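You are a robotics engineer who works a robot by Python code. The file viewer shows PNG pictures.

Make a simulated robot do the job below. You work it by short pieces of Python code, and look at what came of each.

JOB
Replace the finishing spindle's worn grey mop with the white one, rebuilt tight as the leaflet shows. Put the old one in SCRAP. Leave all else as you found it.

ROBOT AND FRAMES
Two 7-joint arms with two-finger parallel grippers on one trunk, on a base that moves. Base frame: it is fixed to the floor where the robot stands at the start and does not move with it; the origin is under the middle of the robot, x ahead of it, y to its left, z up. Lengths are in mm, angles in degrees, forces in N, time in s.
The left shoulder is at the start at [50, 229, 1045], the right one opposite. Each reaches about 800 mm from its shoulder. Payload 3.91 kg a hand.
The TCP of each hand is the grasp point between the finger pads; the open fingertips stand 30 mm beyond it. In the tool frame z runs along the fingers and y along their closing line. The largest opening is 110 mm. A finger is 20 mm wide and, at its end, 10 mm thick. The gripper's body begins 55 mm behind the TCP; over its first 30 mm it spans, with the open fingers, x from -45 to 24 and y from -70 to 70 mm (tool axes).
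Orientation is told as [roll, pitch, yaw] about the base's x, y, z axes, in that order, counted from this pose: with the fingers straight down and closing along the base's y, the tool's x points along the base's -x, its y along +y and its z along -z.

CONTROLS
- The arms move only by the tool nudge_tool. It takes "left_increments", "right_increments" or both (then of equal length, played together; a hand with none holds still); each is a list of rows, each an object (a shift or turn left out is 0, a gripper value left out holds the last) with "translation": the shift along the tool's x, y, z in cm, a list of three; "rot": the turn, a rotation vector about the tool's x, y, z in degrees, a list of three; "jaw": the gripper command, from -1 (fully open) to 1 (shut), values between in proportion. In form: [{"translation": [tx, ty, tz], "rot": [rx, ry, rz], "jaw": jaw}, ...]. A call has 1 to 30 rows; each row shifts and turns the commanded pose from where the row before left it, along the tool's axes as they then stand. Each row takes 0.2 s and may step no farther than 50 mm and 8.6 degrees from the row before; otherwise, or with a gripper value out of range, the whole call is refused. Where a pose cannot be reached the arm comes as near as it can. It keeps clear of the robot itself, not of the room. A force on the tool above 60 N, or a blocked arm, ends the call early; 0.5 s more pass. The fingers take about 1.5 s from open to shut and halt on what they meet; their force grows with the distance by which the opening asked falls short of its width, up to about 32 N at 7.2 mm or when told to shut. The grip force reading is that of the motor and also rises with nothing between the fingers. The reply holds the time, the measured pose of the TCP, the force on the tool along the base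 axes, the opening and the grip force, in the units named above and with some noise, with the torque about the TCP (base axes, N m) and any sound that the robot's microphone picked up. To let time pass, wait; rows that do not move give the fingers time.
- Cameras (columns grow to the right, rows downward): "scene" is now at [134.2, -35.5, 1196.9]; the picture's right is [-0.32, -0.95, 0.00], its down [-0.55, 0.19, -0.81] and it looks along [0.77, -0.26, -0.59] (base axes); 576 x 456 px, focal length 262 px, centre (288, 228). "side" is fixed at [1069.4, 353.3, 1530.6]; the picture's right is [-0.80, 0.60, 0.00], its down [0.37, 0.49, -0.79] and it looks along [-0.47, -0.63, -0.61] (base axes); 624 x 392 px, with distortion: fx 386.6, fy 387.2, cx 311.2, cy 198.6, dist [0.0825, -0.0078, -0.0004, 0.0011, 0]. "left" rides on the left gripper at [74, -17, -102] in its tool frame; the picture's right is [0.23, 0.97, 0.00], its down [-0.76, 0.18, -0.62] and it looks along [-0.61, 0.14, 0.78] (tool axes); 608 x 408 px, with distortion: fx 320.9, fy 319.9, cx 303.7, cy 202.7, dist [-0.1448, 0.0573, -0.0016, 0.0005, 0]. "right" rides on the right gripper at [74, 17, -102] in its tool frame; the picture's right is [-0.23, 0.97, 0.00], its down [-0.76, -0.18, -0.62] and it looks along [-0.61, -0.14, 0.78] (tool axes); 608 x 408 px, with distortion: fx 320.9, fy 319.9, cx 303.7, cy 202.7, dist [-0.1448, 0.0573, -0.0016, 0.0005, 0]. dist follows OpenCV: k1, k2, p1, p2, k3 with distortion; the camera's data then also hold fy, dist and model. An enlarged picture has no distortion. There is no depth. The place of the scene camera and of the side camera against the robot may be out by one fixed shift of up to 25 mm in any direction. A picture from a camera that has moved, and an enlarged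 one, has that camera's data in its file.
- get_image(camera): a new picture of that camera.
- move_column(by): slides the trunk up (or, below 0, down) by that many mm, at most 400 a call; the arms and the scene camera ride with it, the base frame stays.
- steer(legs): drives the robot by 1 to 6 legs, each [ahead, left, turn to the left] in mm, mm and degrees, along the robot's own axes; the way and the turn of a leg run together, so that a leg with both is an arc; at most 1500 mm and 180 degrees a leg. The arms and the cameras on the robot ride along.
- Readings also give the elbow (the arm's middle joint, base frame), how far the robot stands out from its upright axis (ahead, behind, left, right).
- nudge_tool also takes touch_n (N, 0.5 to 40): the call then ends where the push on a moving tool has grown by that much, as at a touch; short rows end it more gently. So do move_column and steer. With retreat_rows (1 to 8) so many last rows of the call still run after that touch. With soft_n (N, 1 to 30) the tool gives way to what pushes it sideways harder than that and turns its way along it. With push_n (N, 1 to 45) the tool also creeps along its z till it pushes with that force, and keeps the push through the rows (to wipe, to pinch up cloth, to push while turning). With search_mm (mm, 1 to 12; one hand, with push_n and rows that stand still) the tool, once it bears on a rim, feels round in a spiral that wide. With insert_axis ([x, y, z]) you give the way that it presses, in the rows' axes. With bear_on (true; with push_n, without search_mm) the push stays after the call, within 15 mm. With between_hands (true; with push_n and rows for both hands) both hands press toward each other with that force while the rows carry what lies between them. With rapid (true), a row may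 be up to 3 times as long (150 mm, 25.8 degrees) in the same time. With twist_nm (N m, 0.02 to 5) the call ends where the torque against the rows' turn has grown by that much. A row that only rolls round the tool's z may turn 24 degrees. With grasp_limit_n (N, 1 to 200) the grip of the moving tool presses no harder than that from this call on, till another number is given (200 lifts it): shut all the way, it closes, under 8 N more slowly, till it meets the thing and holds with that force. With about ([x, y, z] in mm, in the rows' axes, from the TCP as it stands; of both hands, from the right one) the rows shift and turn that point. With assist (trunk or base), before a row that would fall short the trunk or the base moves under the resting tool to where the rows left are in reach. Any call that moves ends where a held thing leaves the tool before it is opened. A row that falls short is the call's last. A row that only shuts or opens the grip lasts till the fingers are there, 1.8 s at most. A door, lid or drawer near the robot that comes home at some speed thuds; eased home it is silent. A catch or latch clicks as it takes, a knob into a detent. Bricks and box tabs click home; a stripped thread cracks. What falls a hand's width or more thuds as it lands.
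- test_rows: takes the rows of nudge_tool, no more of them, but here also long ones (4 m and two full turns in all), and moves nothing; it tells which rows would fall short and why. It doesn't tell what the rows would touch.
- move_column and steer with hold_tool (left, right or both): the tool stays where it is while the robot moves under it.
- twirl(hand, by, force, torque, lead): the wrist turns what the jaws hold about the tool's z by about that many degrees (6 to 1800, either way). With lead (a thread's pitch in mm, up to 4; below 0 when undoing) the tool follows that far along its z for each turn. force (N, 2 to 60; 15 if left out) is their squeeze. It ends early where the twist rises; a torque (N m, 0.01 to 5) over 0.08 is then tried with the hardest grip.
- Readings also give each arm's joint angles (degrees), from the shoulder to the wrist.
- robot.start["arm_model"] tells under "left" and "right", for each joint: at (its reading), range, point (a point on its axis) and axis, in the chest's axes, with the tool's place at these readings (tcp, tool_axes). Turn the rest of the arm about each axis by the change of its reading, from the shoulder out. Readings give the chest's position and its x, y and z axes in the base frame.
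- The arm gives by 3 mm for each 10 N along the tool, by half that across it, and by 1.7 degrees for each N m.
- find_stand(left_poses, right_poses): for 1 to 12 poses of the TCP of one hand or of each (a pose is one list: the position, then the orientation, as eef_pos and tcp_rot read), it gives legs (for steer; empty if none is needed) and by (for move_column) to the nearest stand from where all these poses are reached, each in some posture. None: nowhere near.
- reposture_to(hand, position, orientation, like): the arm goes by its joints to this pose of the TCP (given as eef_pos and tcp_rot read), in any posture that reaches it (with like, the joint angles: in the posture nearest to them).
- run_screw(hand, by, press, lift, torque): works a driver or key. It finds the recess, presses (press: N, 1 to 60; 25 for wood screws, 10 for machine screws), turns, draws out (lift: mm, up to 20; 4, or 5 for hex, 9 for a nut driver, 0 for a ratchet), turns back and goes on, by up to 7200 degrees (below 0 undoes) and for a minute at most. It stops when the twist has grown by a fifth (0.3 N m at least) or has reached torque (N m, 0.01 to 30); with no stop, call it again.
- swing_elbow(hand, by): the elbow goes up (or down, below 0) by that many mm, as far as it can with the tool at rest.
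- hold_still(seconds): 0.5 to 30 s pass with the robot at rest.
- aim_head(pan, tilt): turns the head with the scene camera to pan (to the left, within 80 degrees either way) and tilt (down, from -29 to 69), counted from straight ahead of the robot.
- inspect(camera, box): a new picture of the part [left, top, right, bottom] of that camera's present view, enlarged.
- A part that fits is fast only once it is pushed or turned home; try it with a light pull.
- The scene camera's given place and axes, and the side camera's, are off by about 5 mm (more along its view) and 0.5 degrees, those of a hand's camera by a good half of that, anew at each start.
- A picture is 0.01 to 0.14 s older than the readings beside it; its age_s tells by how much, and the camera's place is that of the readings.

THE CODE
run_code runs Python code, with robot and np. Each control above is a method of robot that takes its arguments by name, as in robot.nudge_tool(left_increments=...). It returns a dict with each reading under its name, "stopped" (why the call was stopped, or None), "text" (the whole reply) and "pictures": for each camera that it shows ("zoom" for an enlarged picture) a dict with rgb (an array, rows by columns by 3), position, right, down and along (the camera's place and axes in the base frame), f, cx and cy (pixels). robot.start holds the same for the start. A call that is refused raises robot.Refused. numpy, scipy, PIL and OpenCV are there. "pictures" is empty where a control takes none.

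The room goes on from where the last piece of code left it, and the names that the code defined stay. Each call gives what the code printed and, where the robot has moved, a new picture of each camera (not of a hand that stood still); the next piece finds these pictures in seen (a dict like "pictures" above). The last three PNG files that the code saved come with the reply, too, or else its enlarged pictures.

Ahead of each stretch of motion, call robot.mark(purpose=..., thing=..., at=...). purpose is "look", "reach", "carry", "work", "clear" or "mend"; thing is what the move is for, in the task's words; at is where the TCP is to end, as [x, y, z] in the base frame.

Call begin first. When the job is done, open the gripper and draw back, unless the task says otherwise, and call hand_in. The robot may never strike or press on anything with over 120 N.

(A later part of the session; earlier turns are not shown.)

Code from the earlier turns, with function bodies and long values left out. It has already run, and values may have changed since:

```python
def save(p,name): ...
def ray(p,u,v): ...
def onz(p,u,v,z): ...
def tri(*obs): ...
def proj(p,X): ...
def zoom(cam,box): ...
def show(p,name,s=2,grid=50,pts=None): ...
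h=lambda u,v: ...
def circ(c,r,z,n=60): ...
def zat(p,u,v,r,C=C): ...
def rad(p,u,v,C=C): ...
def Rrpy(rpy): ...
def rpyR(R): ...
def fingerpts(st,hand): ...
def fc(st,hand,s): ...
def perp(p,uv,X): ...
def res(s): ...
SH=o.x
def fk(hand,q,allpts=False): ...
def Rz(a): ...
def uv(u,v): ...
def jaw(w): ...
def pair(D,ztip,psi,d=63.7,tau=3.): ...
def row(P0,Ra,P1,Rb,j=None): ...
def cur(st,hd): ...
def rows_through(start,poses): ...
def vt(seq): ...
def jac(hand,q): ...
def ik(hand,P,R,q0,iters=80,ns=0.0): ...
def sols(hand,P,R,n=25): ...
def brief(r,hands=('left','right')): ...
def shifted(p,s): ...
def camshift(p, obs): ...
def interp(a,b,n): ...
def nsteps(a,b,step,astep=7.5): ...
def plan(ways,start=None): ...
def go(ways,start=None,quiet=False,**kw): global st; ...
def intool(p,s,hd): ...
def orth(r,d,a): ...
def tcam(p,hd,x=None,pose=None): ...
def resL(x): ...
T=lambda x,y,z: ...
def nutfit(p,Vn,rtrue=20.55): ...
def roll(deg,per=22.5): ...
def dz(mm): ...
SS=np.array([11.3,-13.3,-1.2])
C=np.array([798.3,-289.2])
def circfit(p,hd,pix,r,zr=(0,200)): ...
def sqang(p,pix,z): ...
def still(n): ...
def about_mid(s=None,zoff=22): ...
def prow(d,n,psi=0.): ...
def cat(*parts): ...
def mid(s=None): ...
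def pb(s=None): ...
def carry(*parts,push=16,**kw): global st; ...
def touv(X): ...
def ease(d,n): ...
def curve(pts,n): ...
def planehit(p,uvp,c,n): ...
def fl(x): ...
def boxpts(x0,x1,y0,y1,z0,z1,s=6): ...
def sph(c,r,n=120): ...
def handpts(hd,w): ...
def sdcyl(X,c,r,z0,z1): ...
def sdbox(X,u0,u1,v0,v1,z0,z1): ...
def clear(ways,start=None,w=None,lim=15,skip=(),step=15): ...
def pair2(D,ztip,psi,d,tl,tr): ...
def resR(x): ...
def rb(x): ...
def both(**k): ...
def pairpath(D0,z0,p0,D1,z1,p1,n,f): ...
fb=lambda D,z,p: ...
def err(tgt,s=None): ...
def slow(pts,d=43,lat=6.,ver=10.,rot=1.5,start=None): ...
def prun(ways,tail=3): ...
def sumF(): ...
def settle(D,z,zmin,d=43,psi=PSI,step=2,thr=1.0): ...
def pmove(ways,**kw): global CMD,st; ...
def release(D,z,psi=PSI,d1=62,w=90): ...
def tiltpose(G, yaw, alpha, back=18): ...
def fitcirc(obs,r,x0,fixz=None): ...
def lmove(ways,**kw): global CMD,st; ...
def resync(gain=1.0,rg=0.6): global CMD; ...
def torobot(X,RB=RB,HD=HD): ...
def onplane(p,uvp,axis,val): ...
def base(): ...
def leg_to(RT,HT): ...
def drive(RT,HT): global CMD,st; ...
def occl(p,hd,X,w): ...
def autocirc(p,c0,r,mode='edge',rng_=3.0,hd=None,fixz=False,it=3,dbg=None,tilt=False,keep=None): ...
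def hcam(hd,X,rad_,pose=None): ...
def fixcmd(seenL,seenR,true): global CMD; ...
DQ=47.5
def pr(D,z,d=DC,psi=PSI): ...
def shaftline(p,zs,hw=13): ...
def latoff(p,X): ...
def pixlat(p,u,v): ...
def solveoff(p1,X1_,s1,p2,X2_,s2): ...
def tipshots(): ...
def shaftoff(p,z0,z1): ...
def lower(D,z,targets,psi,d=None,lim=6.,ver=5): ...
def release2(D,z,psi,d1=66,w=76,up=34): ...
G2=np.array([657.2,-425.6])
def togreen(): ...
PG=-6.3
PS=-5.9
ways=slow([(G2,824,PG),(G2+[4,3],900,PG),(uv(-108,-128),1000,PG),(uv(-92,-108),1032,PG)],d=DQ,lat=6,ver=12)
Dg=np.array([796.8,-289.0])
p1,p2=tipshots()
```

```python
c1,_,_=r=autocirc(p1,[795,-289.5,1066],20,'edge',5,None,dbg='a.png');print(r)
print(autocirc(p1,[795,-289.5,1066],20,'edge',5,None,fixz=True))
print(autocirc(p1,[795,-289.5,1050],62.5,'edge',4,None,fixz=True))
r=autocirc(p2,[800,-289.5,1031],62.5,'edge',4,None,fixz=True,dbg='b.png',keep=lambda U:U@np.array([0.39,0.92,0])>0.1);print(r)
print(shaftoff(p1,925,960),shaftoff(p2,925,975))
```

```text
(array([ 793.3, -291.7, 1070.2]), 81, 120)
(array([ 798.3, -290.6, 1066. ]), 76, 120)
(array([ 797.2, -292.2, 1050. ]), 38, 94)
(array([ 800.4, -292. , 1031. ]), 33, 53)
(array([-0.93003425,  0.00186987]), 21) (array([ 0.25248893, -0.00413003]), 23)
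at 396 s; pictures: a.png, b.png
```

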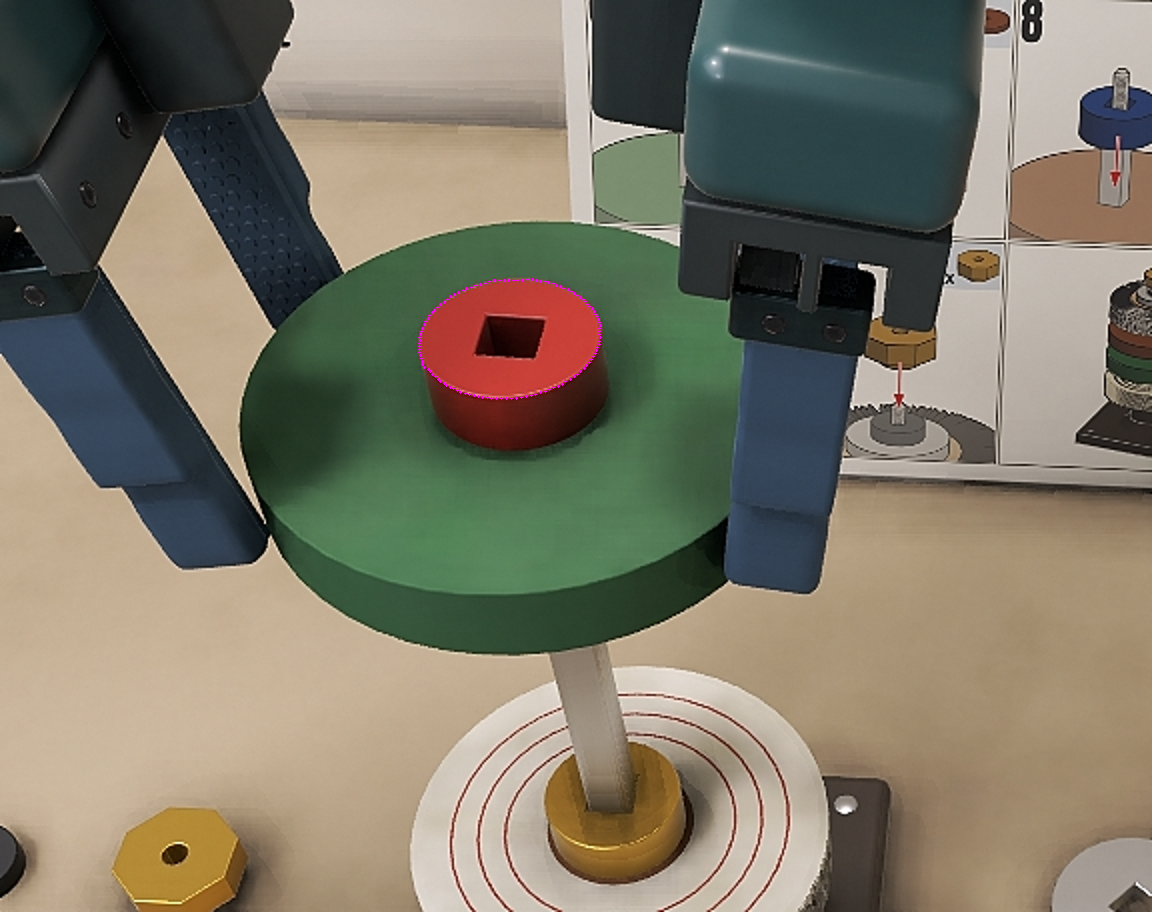

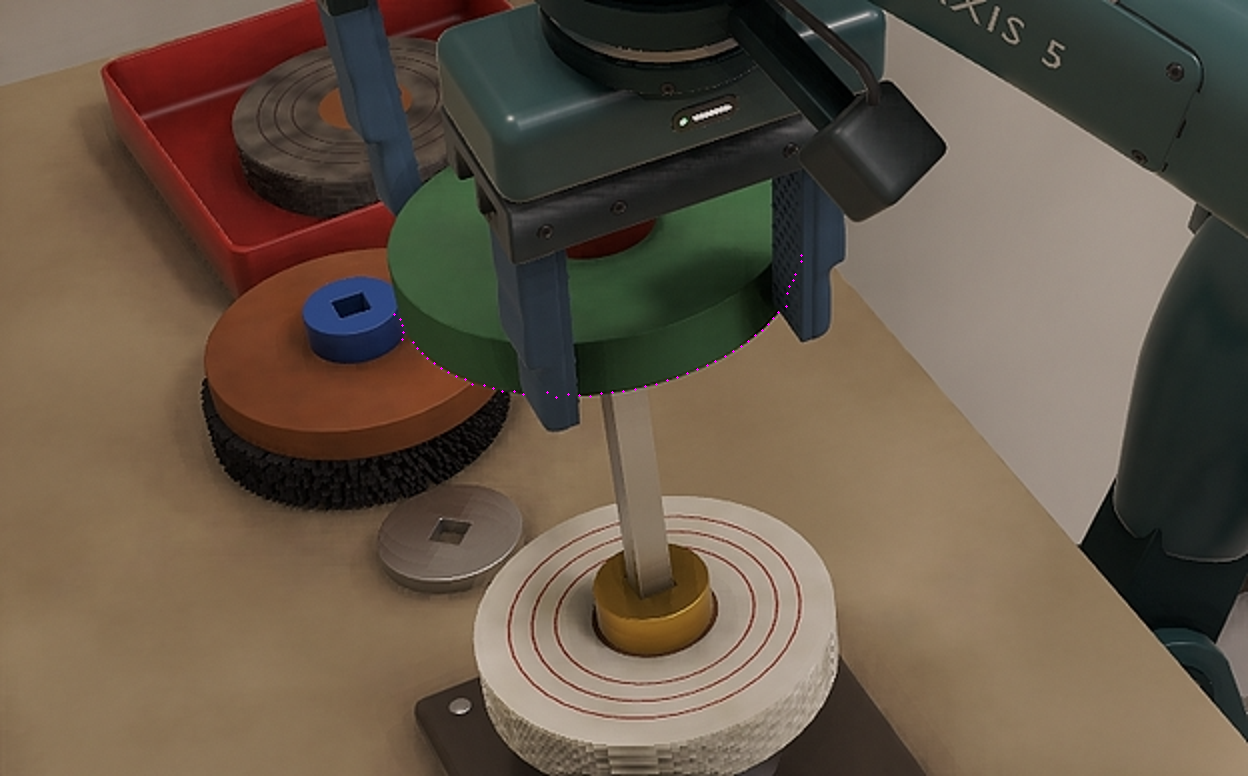

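```python
print('spacer',solveoff(p1,[793.3,-291.7],-0.85,p2,[800.4,-292.],0.2))
vis=lambda U:(U[:,1]>-0.55)
r=autocirc(p1,[793.5,-292,1054],62.5,'edge',3,None,tilt=True,keep=vis,dbg='a.png');print(r)
r=autocirc(p1,[793.5,-292,1054],62.5,'edge',3,None,keep=vis);print(r)
rb=autocirc(p1,[793.5,-292,1034.5],62.5,'edge',3,None,fixz=True,keep=lambda U:U[:,0]<-0.55,dbg='b.png');print(rb)
print(sqang(p1,[(487,315),(546,317),(538,359),(474,355)],1070))
print(latoff(p1,[793.3,-291.7]),latoff(p1,r[0]),latoff(p1,rb[0]),latoff(p2,[800.4,-292]))
```

```text
spacer [ 2.97 -1.35]
(array([ 7.930650e+02, -2.914400e+02,  1.054691e+03,  0.000000e+00,
        3.900000e-02]), 73, 82)
(array([ 800.4, -287.4, 1049.6]), 40, 74)
(array([ 793.7, -292.1, 1034.5]), 29, 35)
(array([ 793.9, -291.9, 1070. ]), -5.7, np.float64(13.8))
(array([ 0.24608494, -0.96924827]), 1.192695963203358) (array([ 0.24608494, -0.96924827]), -1.2278685043833544) (array([ 0.24608494, -0.96924827]), 1.6788292460174958) (array([-0.9123226 ,  0.40947219]), -3.0623995914096267)
at 396 s; pictures: a.png, b.png
```

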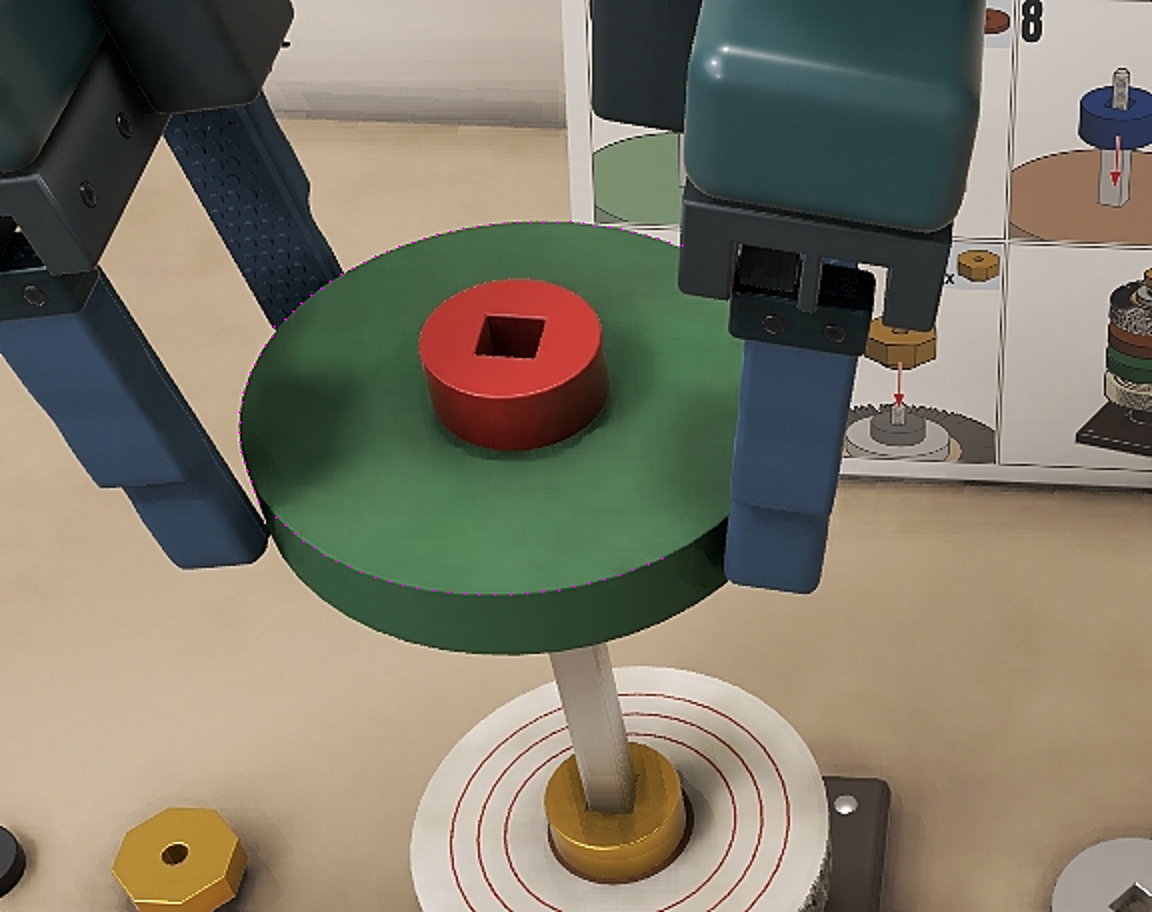

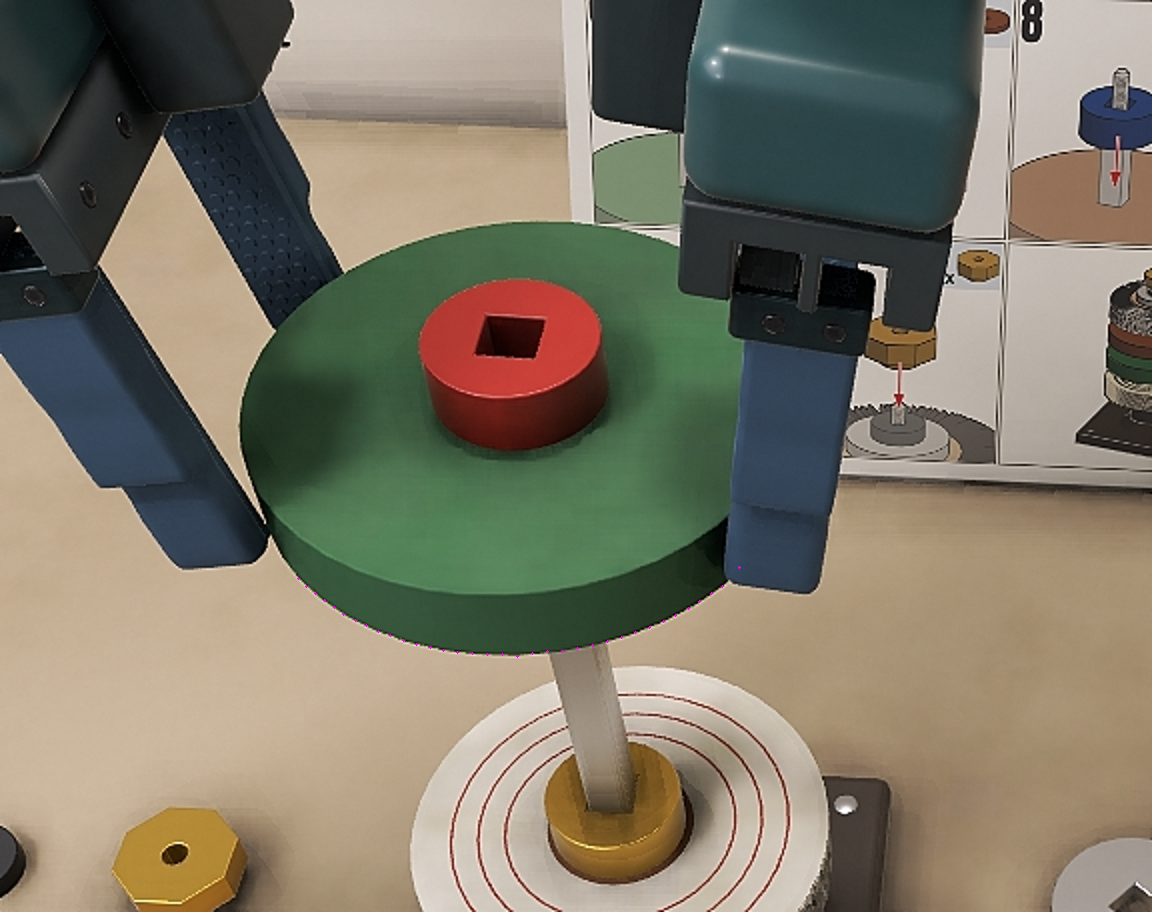

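```python
q=shifted(zoom("scene",[205,200,280,270]),SH)
print('mop',autocirc(q,[793.5,-289.5,883],62.5,'edge',3,None,tilt=True,keep=lambda U:U[:,0]>-0.5,dbg='a.png'))
print('green side top',autocirc(p2,[800.4,-292,1052],62.5,'edge',3,None,tilt=True,dbg='b.png',keep=lambda U:((U[:,0]>0.62)&(U[:,1]>-0.6))|((U[:,1]>0.6)&(U[:,0]<0.4))))
```

```text
mop (array([ 7.89832e+02, -2.90192e+02,  8.86542e+02, -0.00000e+00,
        5.00000e-03]), 77, 79)
green side top (array([ 7.953550e+02, -3.032990e+02,  1.038655e+03,  6.000000e-03,
        4.700000e-02]), 37, 49)
at 396 s; pictures: a.png, b.png
```

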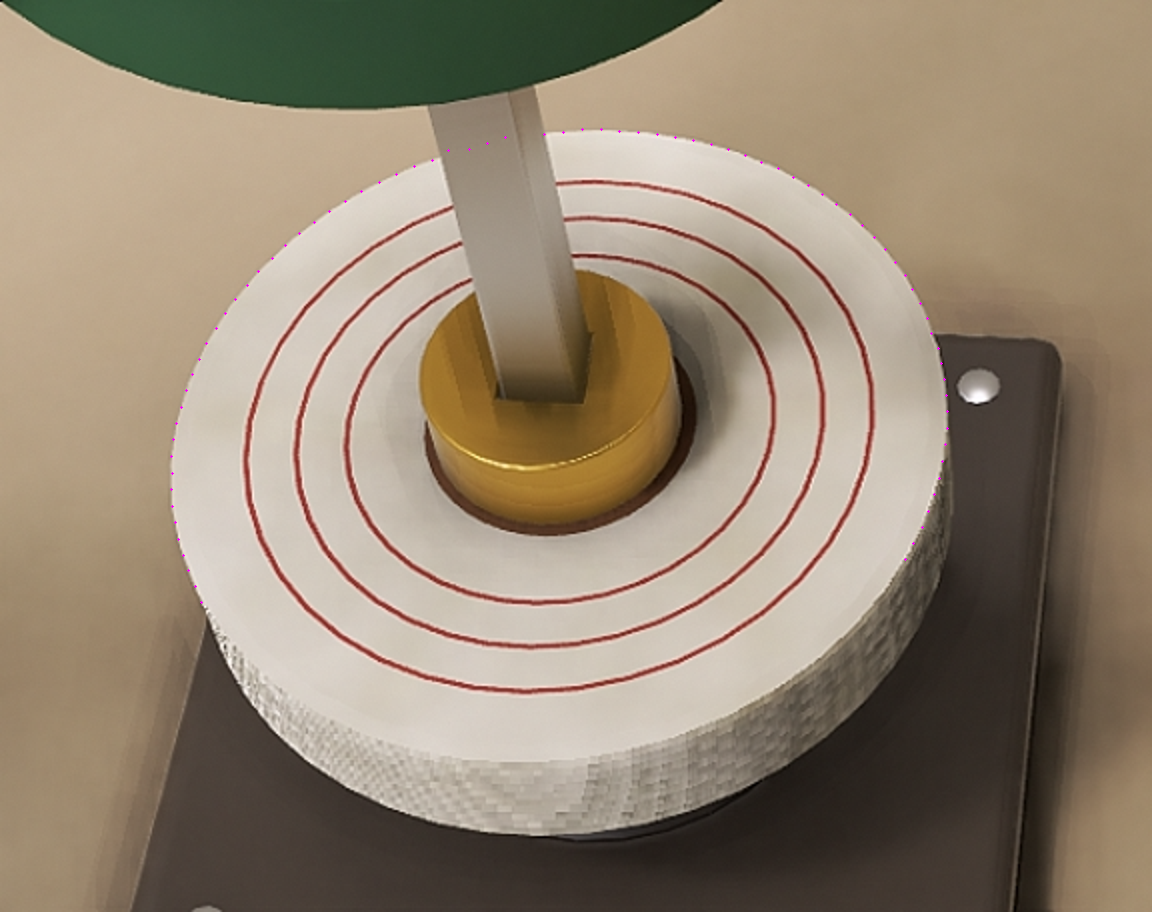

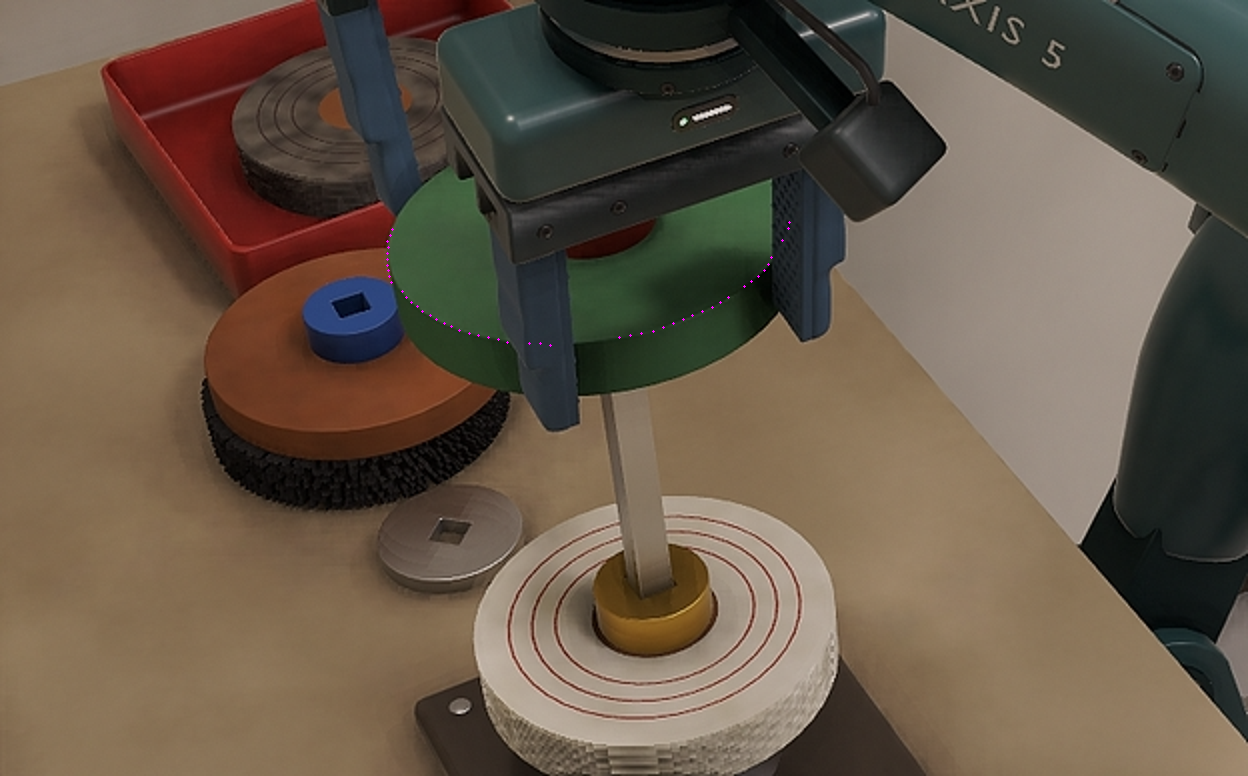

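```python
DZ={'left':-2.3,'right':2.3};TOE={'left':-0.5,'right':1.3}
Dg=Dg+np.array([-2.6,0.5])
pmove([{**pr(Dg,1036,48,PS),'n':3}])
Dg,z=lower(Dg,1036,[1022,1012],PS,d=48,ver=4)
p1,p2=tipshots()
```

```text
t 396.6 None mid [ 797.8 -288.6 1061.9] sep 130.4 psi -5.1 dz -4.8 sumF [-0.5  0.3 -1.3] Fl [ 4.8 32.7 -1.9] Fr [ -5.3 -32.4   0.6] rot [-0.2, -9.4, -95.2] [0.3, -9.1, 84.7] M [0.93, -0.13, 0.15] [-0.95, 0.16, 0.08] out [508.0, 295.0, 510.0, 319.0] chest z 1221.5 {}
   w 70.2 70.5 el [656.9, 48.8, 1152.8] [664.7, -656.6, 1227.2]
t 397.9 None mid [ 797.6 -288.1 1047.6] sep 130.2 psi -5.1 dz -5.7 sumF [-0.5  0.5 -1.4] Fl [ 5.22 32.73 -2.97] Fr [ -5.73 -32.27   1.59] rot [0.0, -9.3, -95.1] [0.3, -9.2, 84.8] M [0.94, -0.14, 0.19] [-0.9, 0.17, 0.09] out [508.0, 295.0, 511.0, 319.0] chest z 1221.5 {}
   w 70.2 70.5 el [652.8, 54.7, 1143.6] [662.6, -659.6, 1219.0]
t 399.0 None mid [ 798.1 -289.  1037.6] sep 131.0 psi -4.9 dz -6.2 sumF [ 0.5  0.2 -1.2] Fl [ 4.43 32.37 -2.77] Fr [ -3.93 -32.13   1.58] rot [-0.2, -9.4, -95.2] [0.1, -9.2, 84.6] M [0.91, -0.14, 0.17] [-0.87, 0.16, 0.01] out [508.0, 295.0, 511.0, 319.0] chest z 1221.5 {}
   w 70.2 70.5 el [653.7, 49.7, 1143.6] [665.4, -659.2, 1214.7]
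at 399 s; pictures: scene, right, left, side, 397_zoom.png, 398_zoom.png
```

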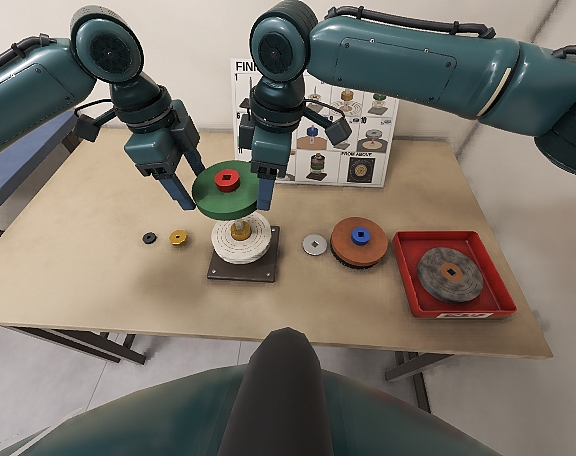

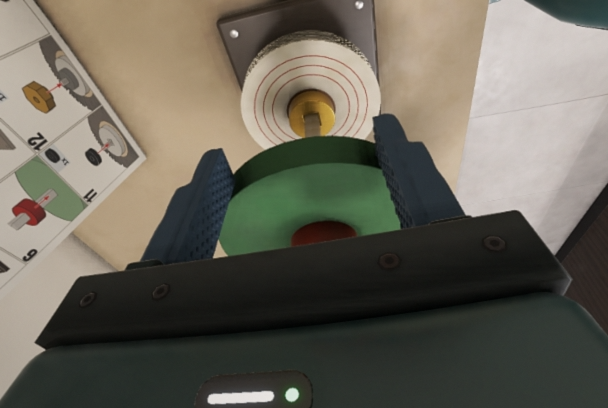

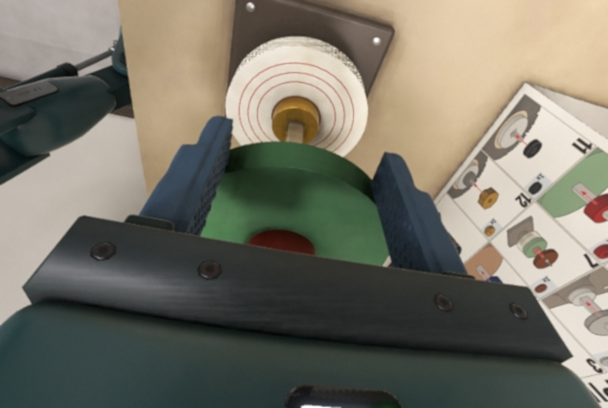

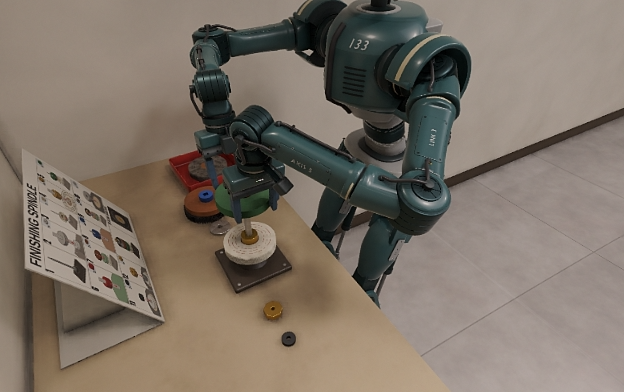

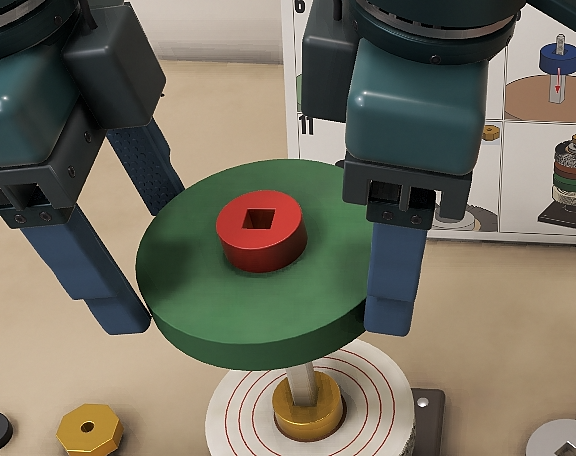

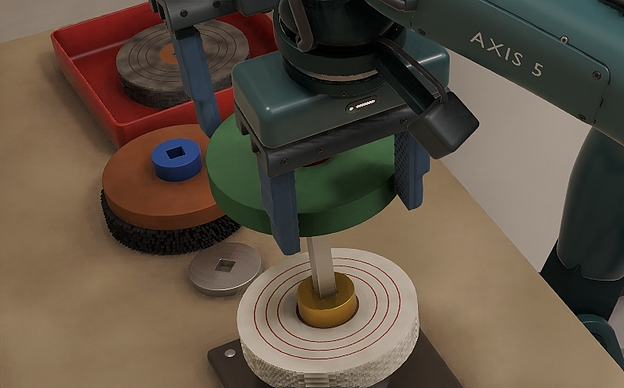

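```python
r1=autocirc(p1,[791,-290,1042],20,'edge',4,None);print(r1)
rt=autocirc(p1,[791,-290,1026.5],62.5,'edge',4,None,tilt=True,keep=vis,dbg='a.png');print(rt)
r2=autocirc(p2,[798,-290,1003],62.5,'edge',4,None,fixz=True,dbg='b.png',keep=lambda U:U@np.array([0.39,0.92,0])>0.1);print(r2)
s1=shaftoff(p1,915,935);s2=shaftoff(p2,920,945);print(s1,s2)
print(solveoff(p1,r1[0],-0.9,p2,r2[0],0.3),solveoff(p1,rt[0],-0.9,p2,r2[0],0.3))
```

```text
(array([ 795.8, -287. , 1038. ]), 65, 120)
(array([ 7.909520e+02, -2.891440e+02,  1.026635e+03, -6.000000e-03,
       -3.900000e-02]), 74, 83)
(array([ 797.5, -287. , 1003. ]), 29, 53)
(array([-5.21894178, -0.04265656]), 10) (array([ 0.38783506, -0.00296969]), 22)
[-0.68  1.73] [-1.14  0.7 ]
at 399 s; pictures: a.png, b.png
```

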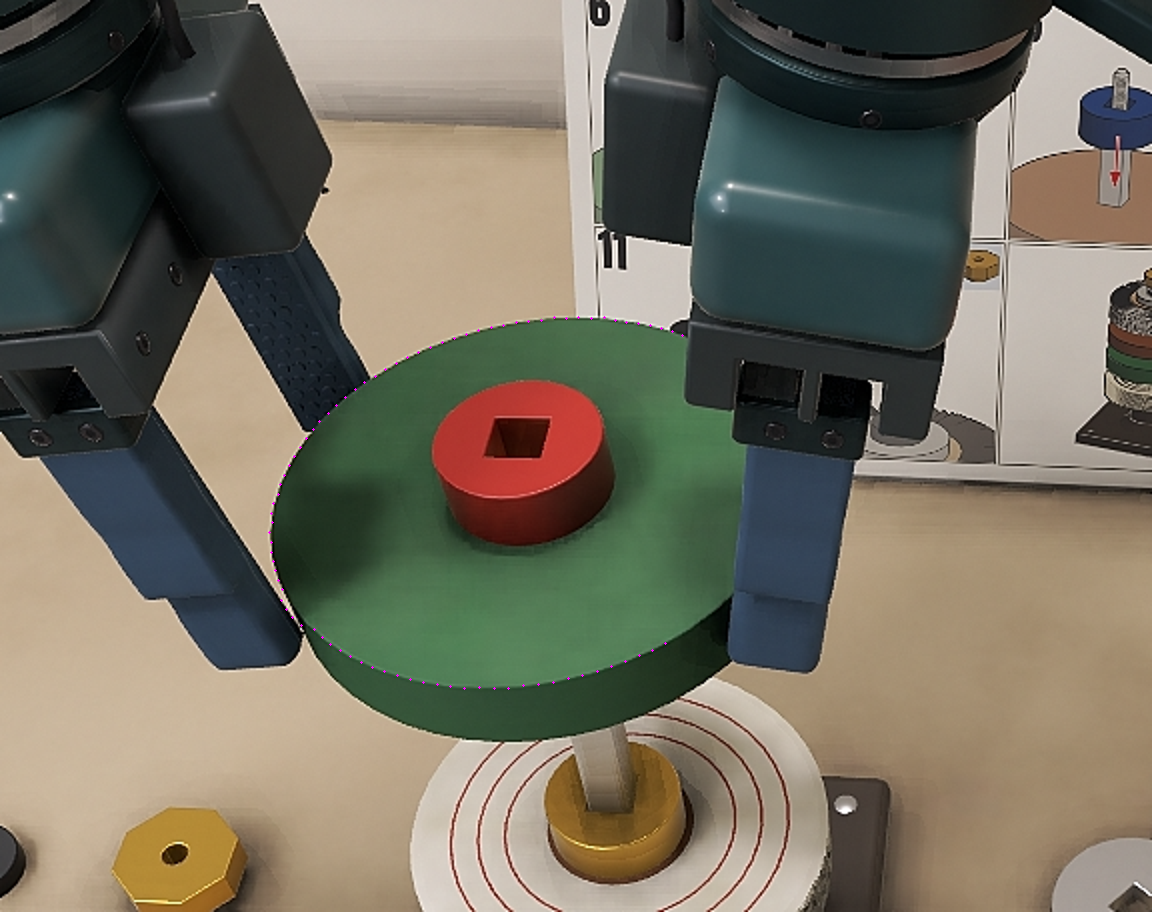

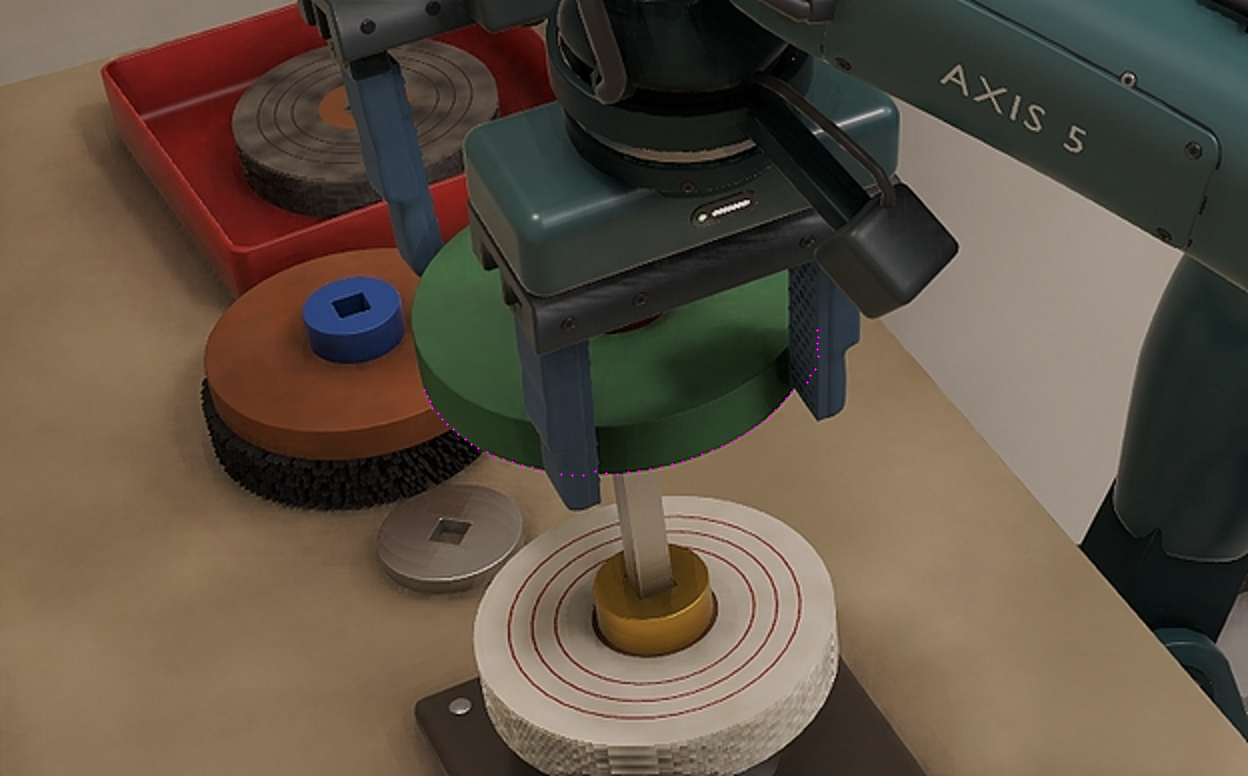

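```python
DZ={'left':-1.0,'right':1.0}
Dg=Dg+np.array([0.9,-0.2])
Dg,z=lower(Dg,z,[1004,996,986],PS,d=48,ver=4)
p1,p2=tipshots()
```

```text
t 400.0 None mid [ 799.2 -289.2 1030. ] sep 132.3 psi -4.7 dz -3.1 sumF [ 0.3 -0.5 -1.6] Fl [ 4.25 31.39 -2.54] Fr [ -3.95 -31.89   0.95] rot [-0.2, -9.3, -95.3] [0.1, -9.2, 84.6] M [0.92, -0.16, 0.19] [-0.82, 0.2, -0.01] out [508.0, 295.0, 511.0, 319.0] chest z 1221.5 {}
   w 70.3 70.5 el [653.8, 49.3, 1140.5] [666.2, -657.6, 1208.1]
t 400.9 None mid [ 798.9 -289.4 1022.7] sep 131.2 psi -5.2 dz -3.4 sumF [-0.5  0.1 -1.4] Fl [ 4.22 31.99 -1.38] Fr [-4.710e+00 -3.184e+01 -3.000e-02] rot [-0.2, -9.3, -95.3] [0.2, -9.1, 84.7] M [0.89, -0.16, 0.2] [-0.86, 0.12, 0.02] out [509.0, 295.0, 511.0, 319.0] chest z 1221.5 {}
   w 70.3 70.5 el [649.7, 52.6, 1138.1] [664.2, -657.1, 1205.3]
t 402.0 None mid [ 798.2 -289.6 1010.7] sep 129.9 psi -5.5 dz -3.4 sumF [-0.6  0.5 -1.5] Fl [ 5.03 31.95 -2.08] Fr [ -5.68 -31.43   0.57] rot [-0.2, -9.2, -95.2] [0.1, -9.2, 84.8] M [0.92, -0.08, 0.24] [-0.87, 0.12, 0.11] out [509.0, 295.0, 511.0, 318.0] chest z 1221.5 {}
   w 70.3 70.6 el [645.0, 50.6, 1130.1] [662.6, -657.3, 1199.5]
at 402 s; pictures: scene, right, left, side, 406_zoom.png, 407_zoom.png
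```

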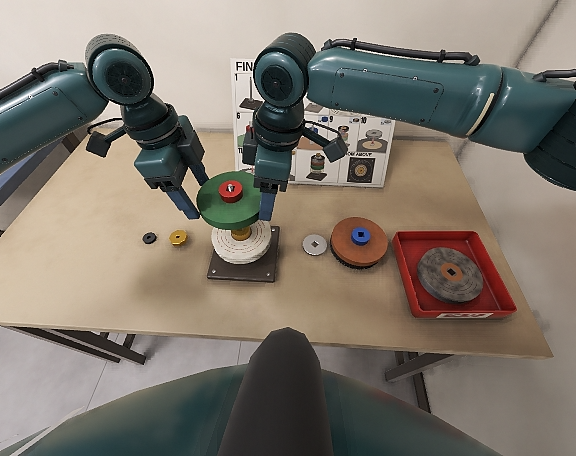

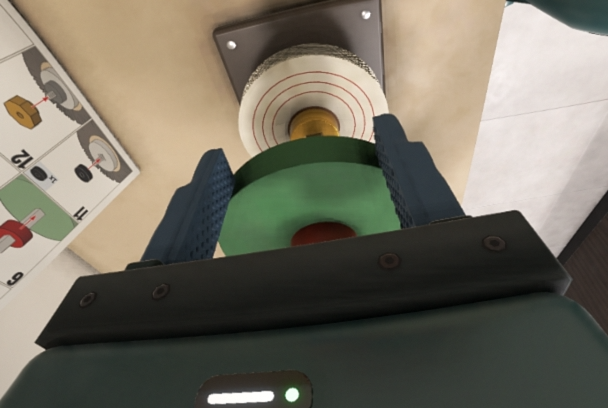

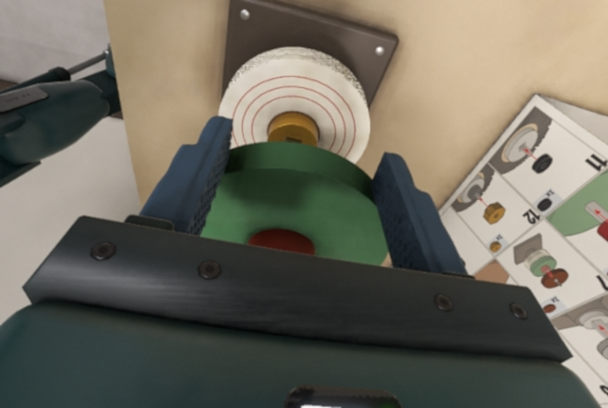

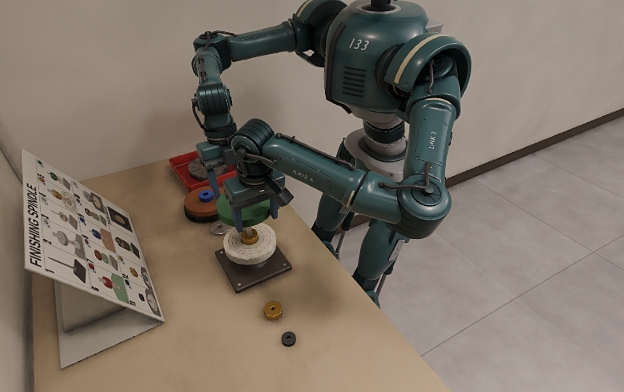

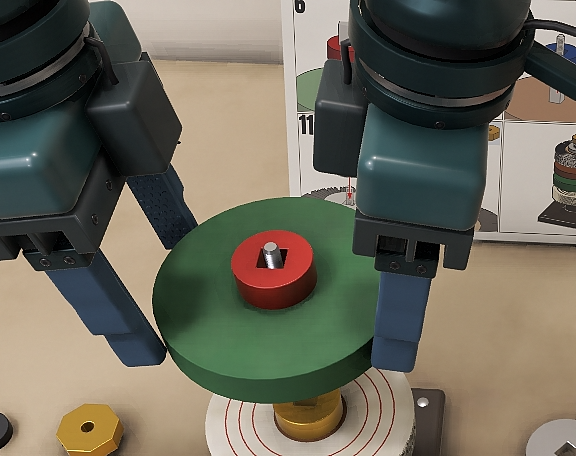

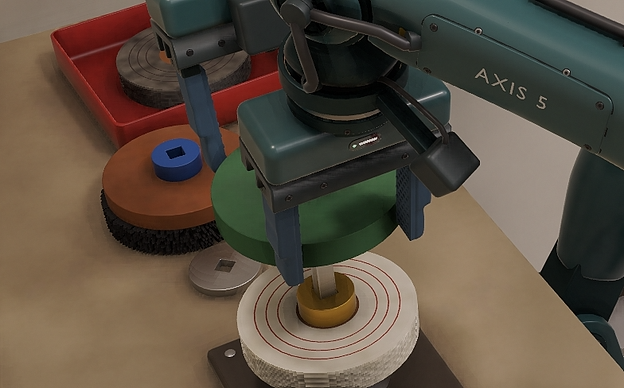

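```python
Dg,z=lower(Dg,z,[968,914],PS,d=48,ver=9)
if sumF()[2]<5: z=settle(Dg,z,900,d=48,psi=PS,step=3,thr=4)
print(z)
p1=shifted(zoom("scene",[205,175,285,265]),SH)
t=np.linspace(0,2*np.pi,40)
pts=list(proj(p1,np.c_[C[0]-5+20*np.cos(t),C[1]+20*np.sin(t),935.5+0*t]))+list(proj(p1,np.array([[C[0]-5,C[1],1019.5],[C[0]-5,C[1],997.8]])))
show(p1,'a.png',grid=0,pts=np.array(pts))
p2=shifted(zoom("side",[205,185,295,275]),SS);show(p2,'b.png',grid=0)
```

```text
t 402.9 None mid [ 798.6 -289.   994.2] sep 132.1 psi -5.7 dz -4.1 sumF [ 0.  -0.7 -1.2] Fl [ 4.11 29.09 -1.63] Fr [ -4.08 -29.82   0.39] rot [-0.1, -9.5, -95.4] [0.0, -9.2, 84.5] M [0.84, -0.16, 0.22] [-0.81, 0.13, -0.02] out [508.0, 295.0, 511.0, 318.0] chest z 1221.2 {}
   w 70.3 70.6 el [647.3, 55.4, 1123.5] [661.8, -657.1, 1193.2]
t 404.6 None mid [ 798.  -288.2  938.8] sep 130.5 psi -4.9 dz -1.5 sumF [ 0.1 -0.4 -1.2] Fl [ 6.07 29.47 -1.47] Fr [ -5.99 -29.88   0.31] rot [-0.2, -9.3, -95.1] [0.1, -9.3, 84.9] M [0.84, -0.06, 0.34] [-0.85, 0.08, 0.17] out [508.0, 295.0, 510.0, 317.0] chest z 1221.2 {}
   w 70.4 70.6 el [632.8, 51.8, 1104.1] [660.9, -650.9, 1164.2]
t 405.5 None mid [ 798.4 -288.4  935.3] sep 130.1 psi -5.4 dz -2.6 sumF [-0.6 -0.1 -1.3] Fl [ 3.88 28.64 -1.24] Fr [ -4.44 -28.73  -0.06] rot [0.0, -9.5, -95.4] [0.1, -9.3, 84.7] M [0.85, -0.13, 0.2] [-0.79, 0.12, 0.06] out [508.0, 295.0, 509.0, 317.0] chest z 1221.2 {}
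   w 70.4 70.7 el [633.0, 53.6, 1103.1] [658.2, -653.0, 1159.3]
t 406.4 None mid [ 798.4 -289.4  933.8] sep 131.4 psi -5.9 dz -2.3 sumF [-0.  -0.  -0.3] Fl [ 4.06 28.34 -0.7 ] Fr [ -4.1  -28.36   0.44] rot [0.0, -9.5, -95.4] [0.1, -9.3, 84.7] M [0.77, -0.13, 0.2] [-0.76, 0.11, 0.05] out [508.0, 295.0, 509.0, 318.0] chest z 1221.2 {}
   w 70.4 70.7 el [639.3, 52.7, 1101.1] [657.1, -651.8, 1159.4]
t 407.3 None mid [ 798.8 -289.4  933.8] sep 130.9 psi -5.7 dz -1.8 sumF [-0.3  1.1  9.3] Fl [ 3.4  29.75  4.48] Fr [ -3.68 -28.69   4.86] rot [0.0, -9.6, -95.4] [0.1, -9.5, 84.6] M [0.76, -0.07, 0.13] [-0.7, 0.15, -0.03] out [507.0, 295.0, 509.0, 318.0] chest z 1219.7 {}
   w 70.4 70.7 el [639.3, 52.7, 1101.1] [659.8, -651.3, 1160.3]
905
at 407 s; pictures: scene, right, left, side, a.png, b.png
```

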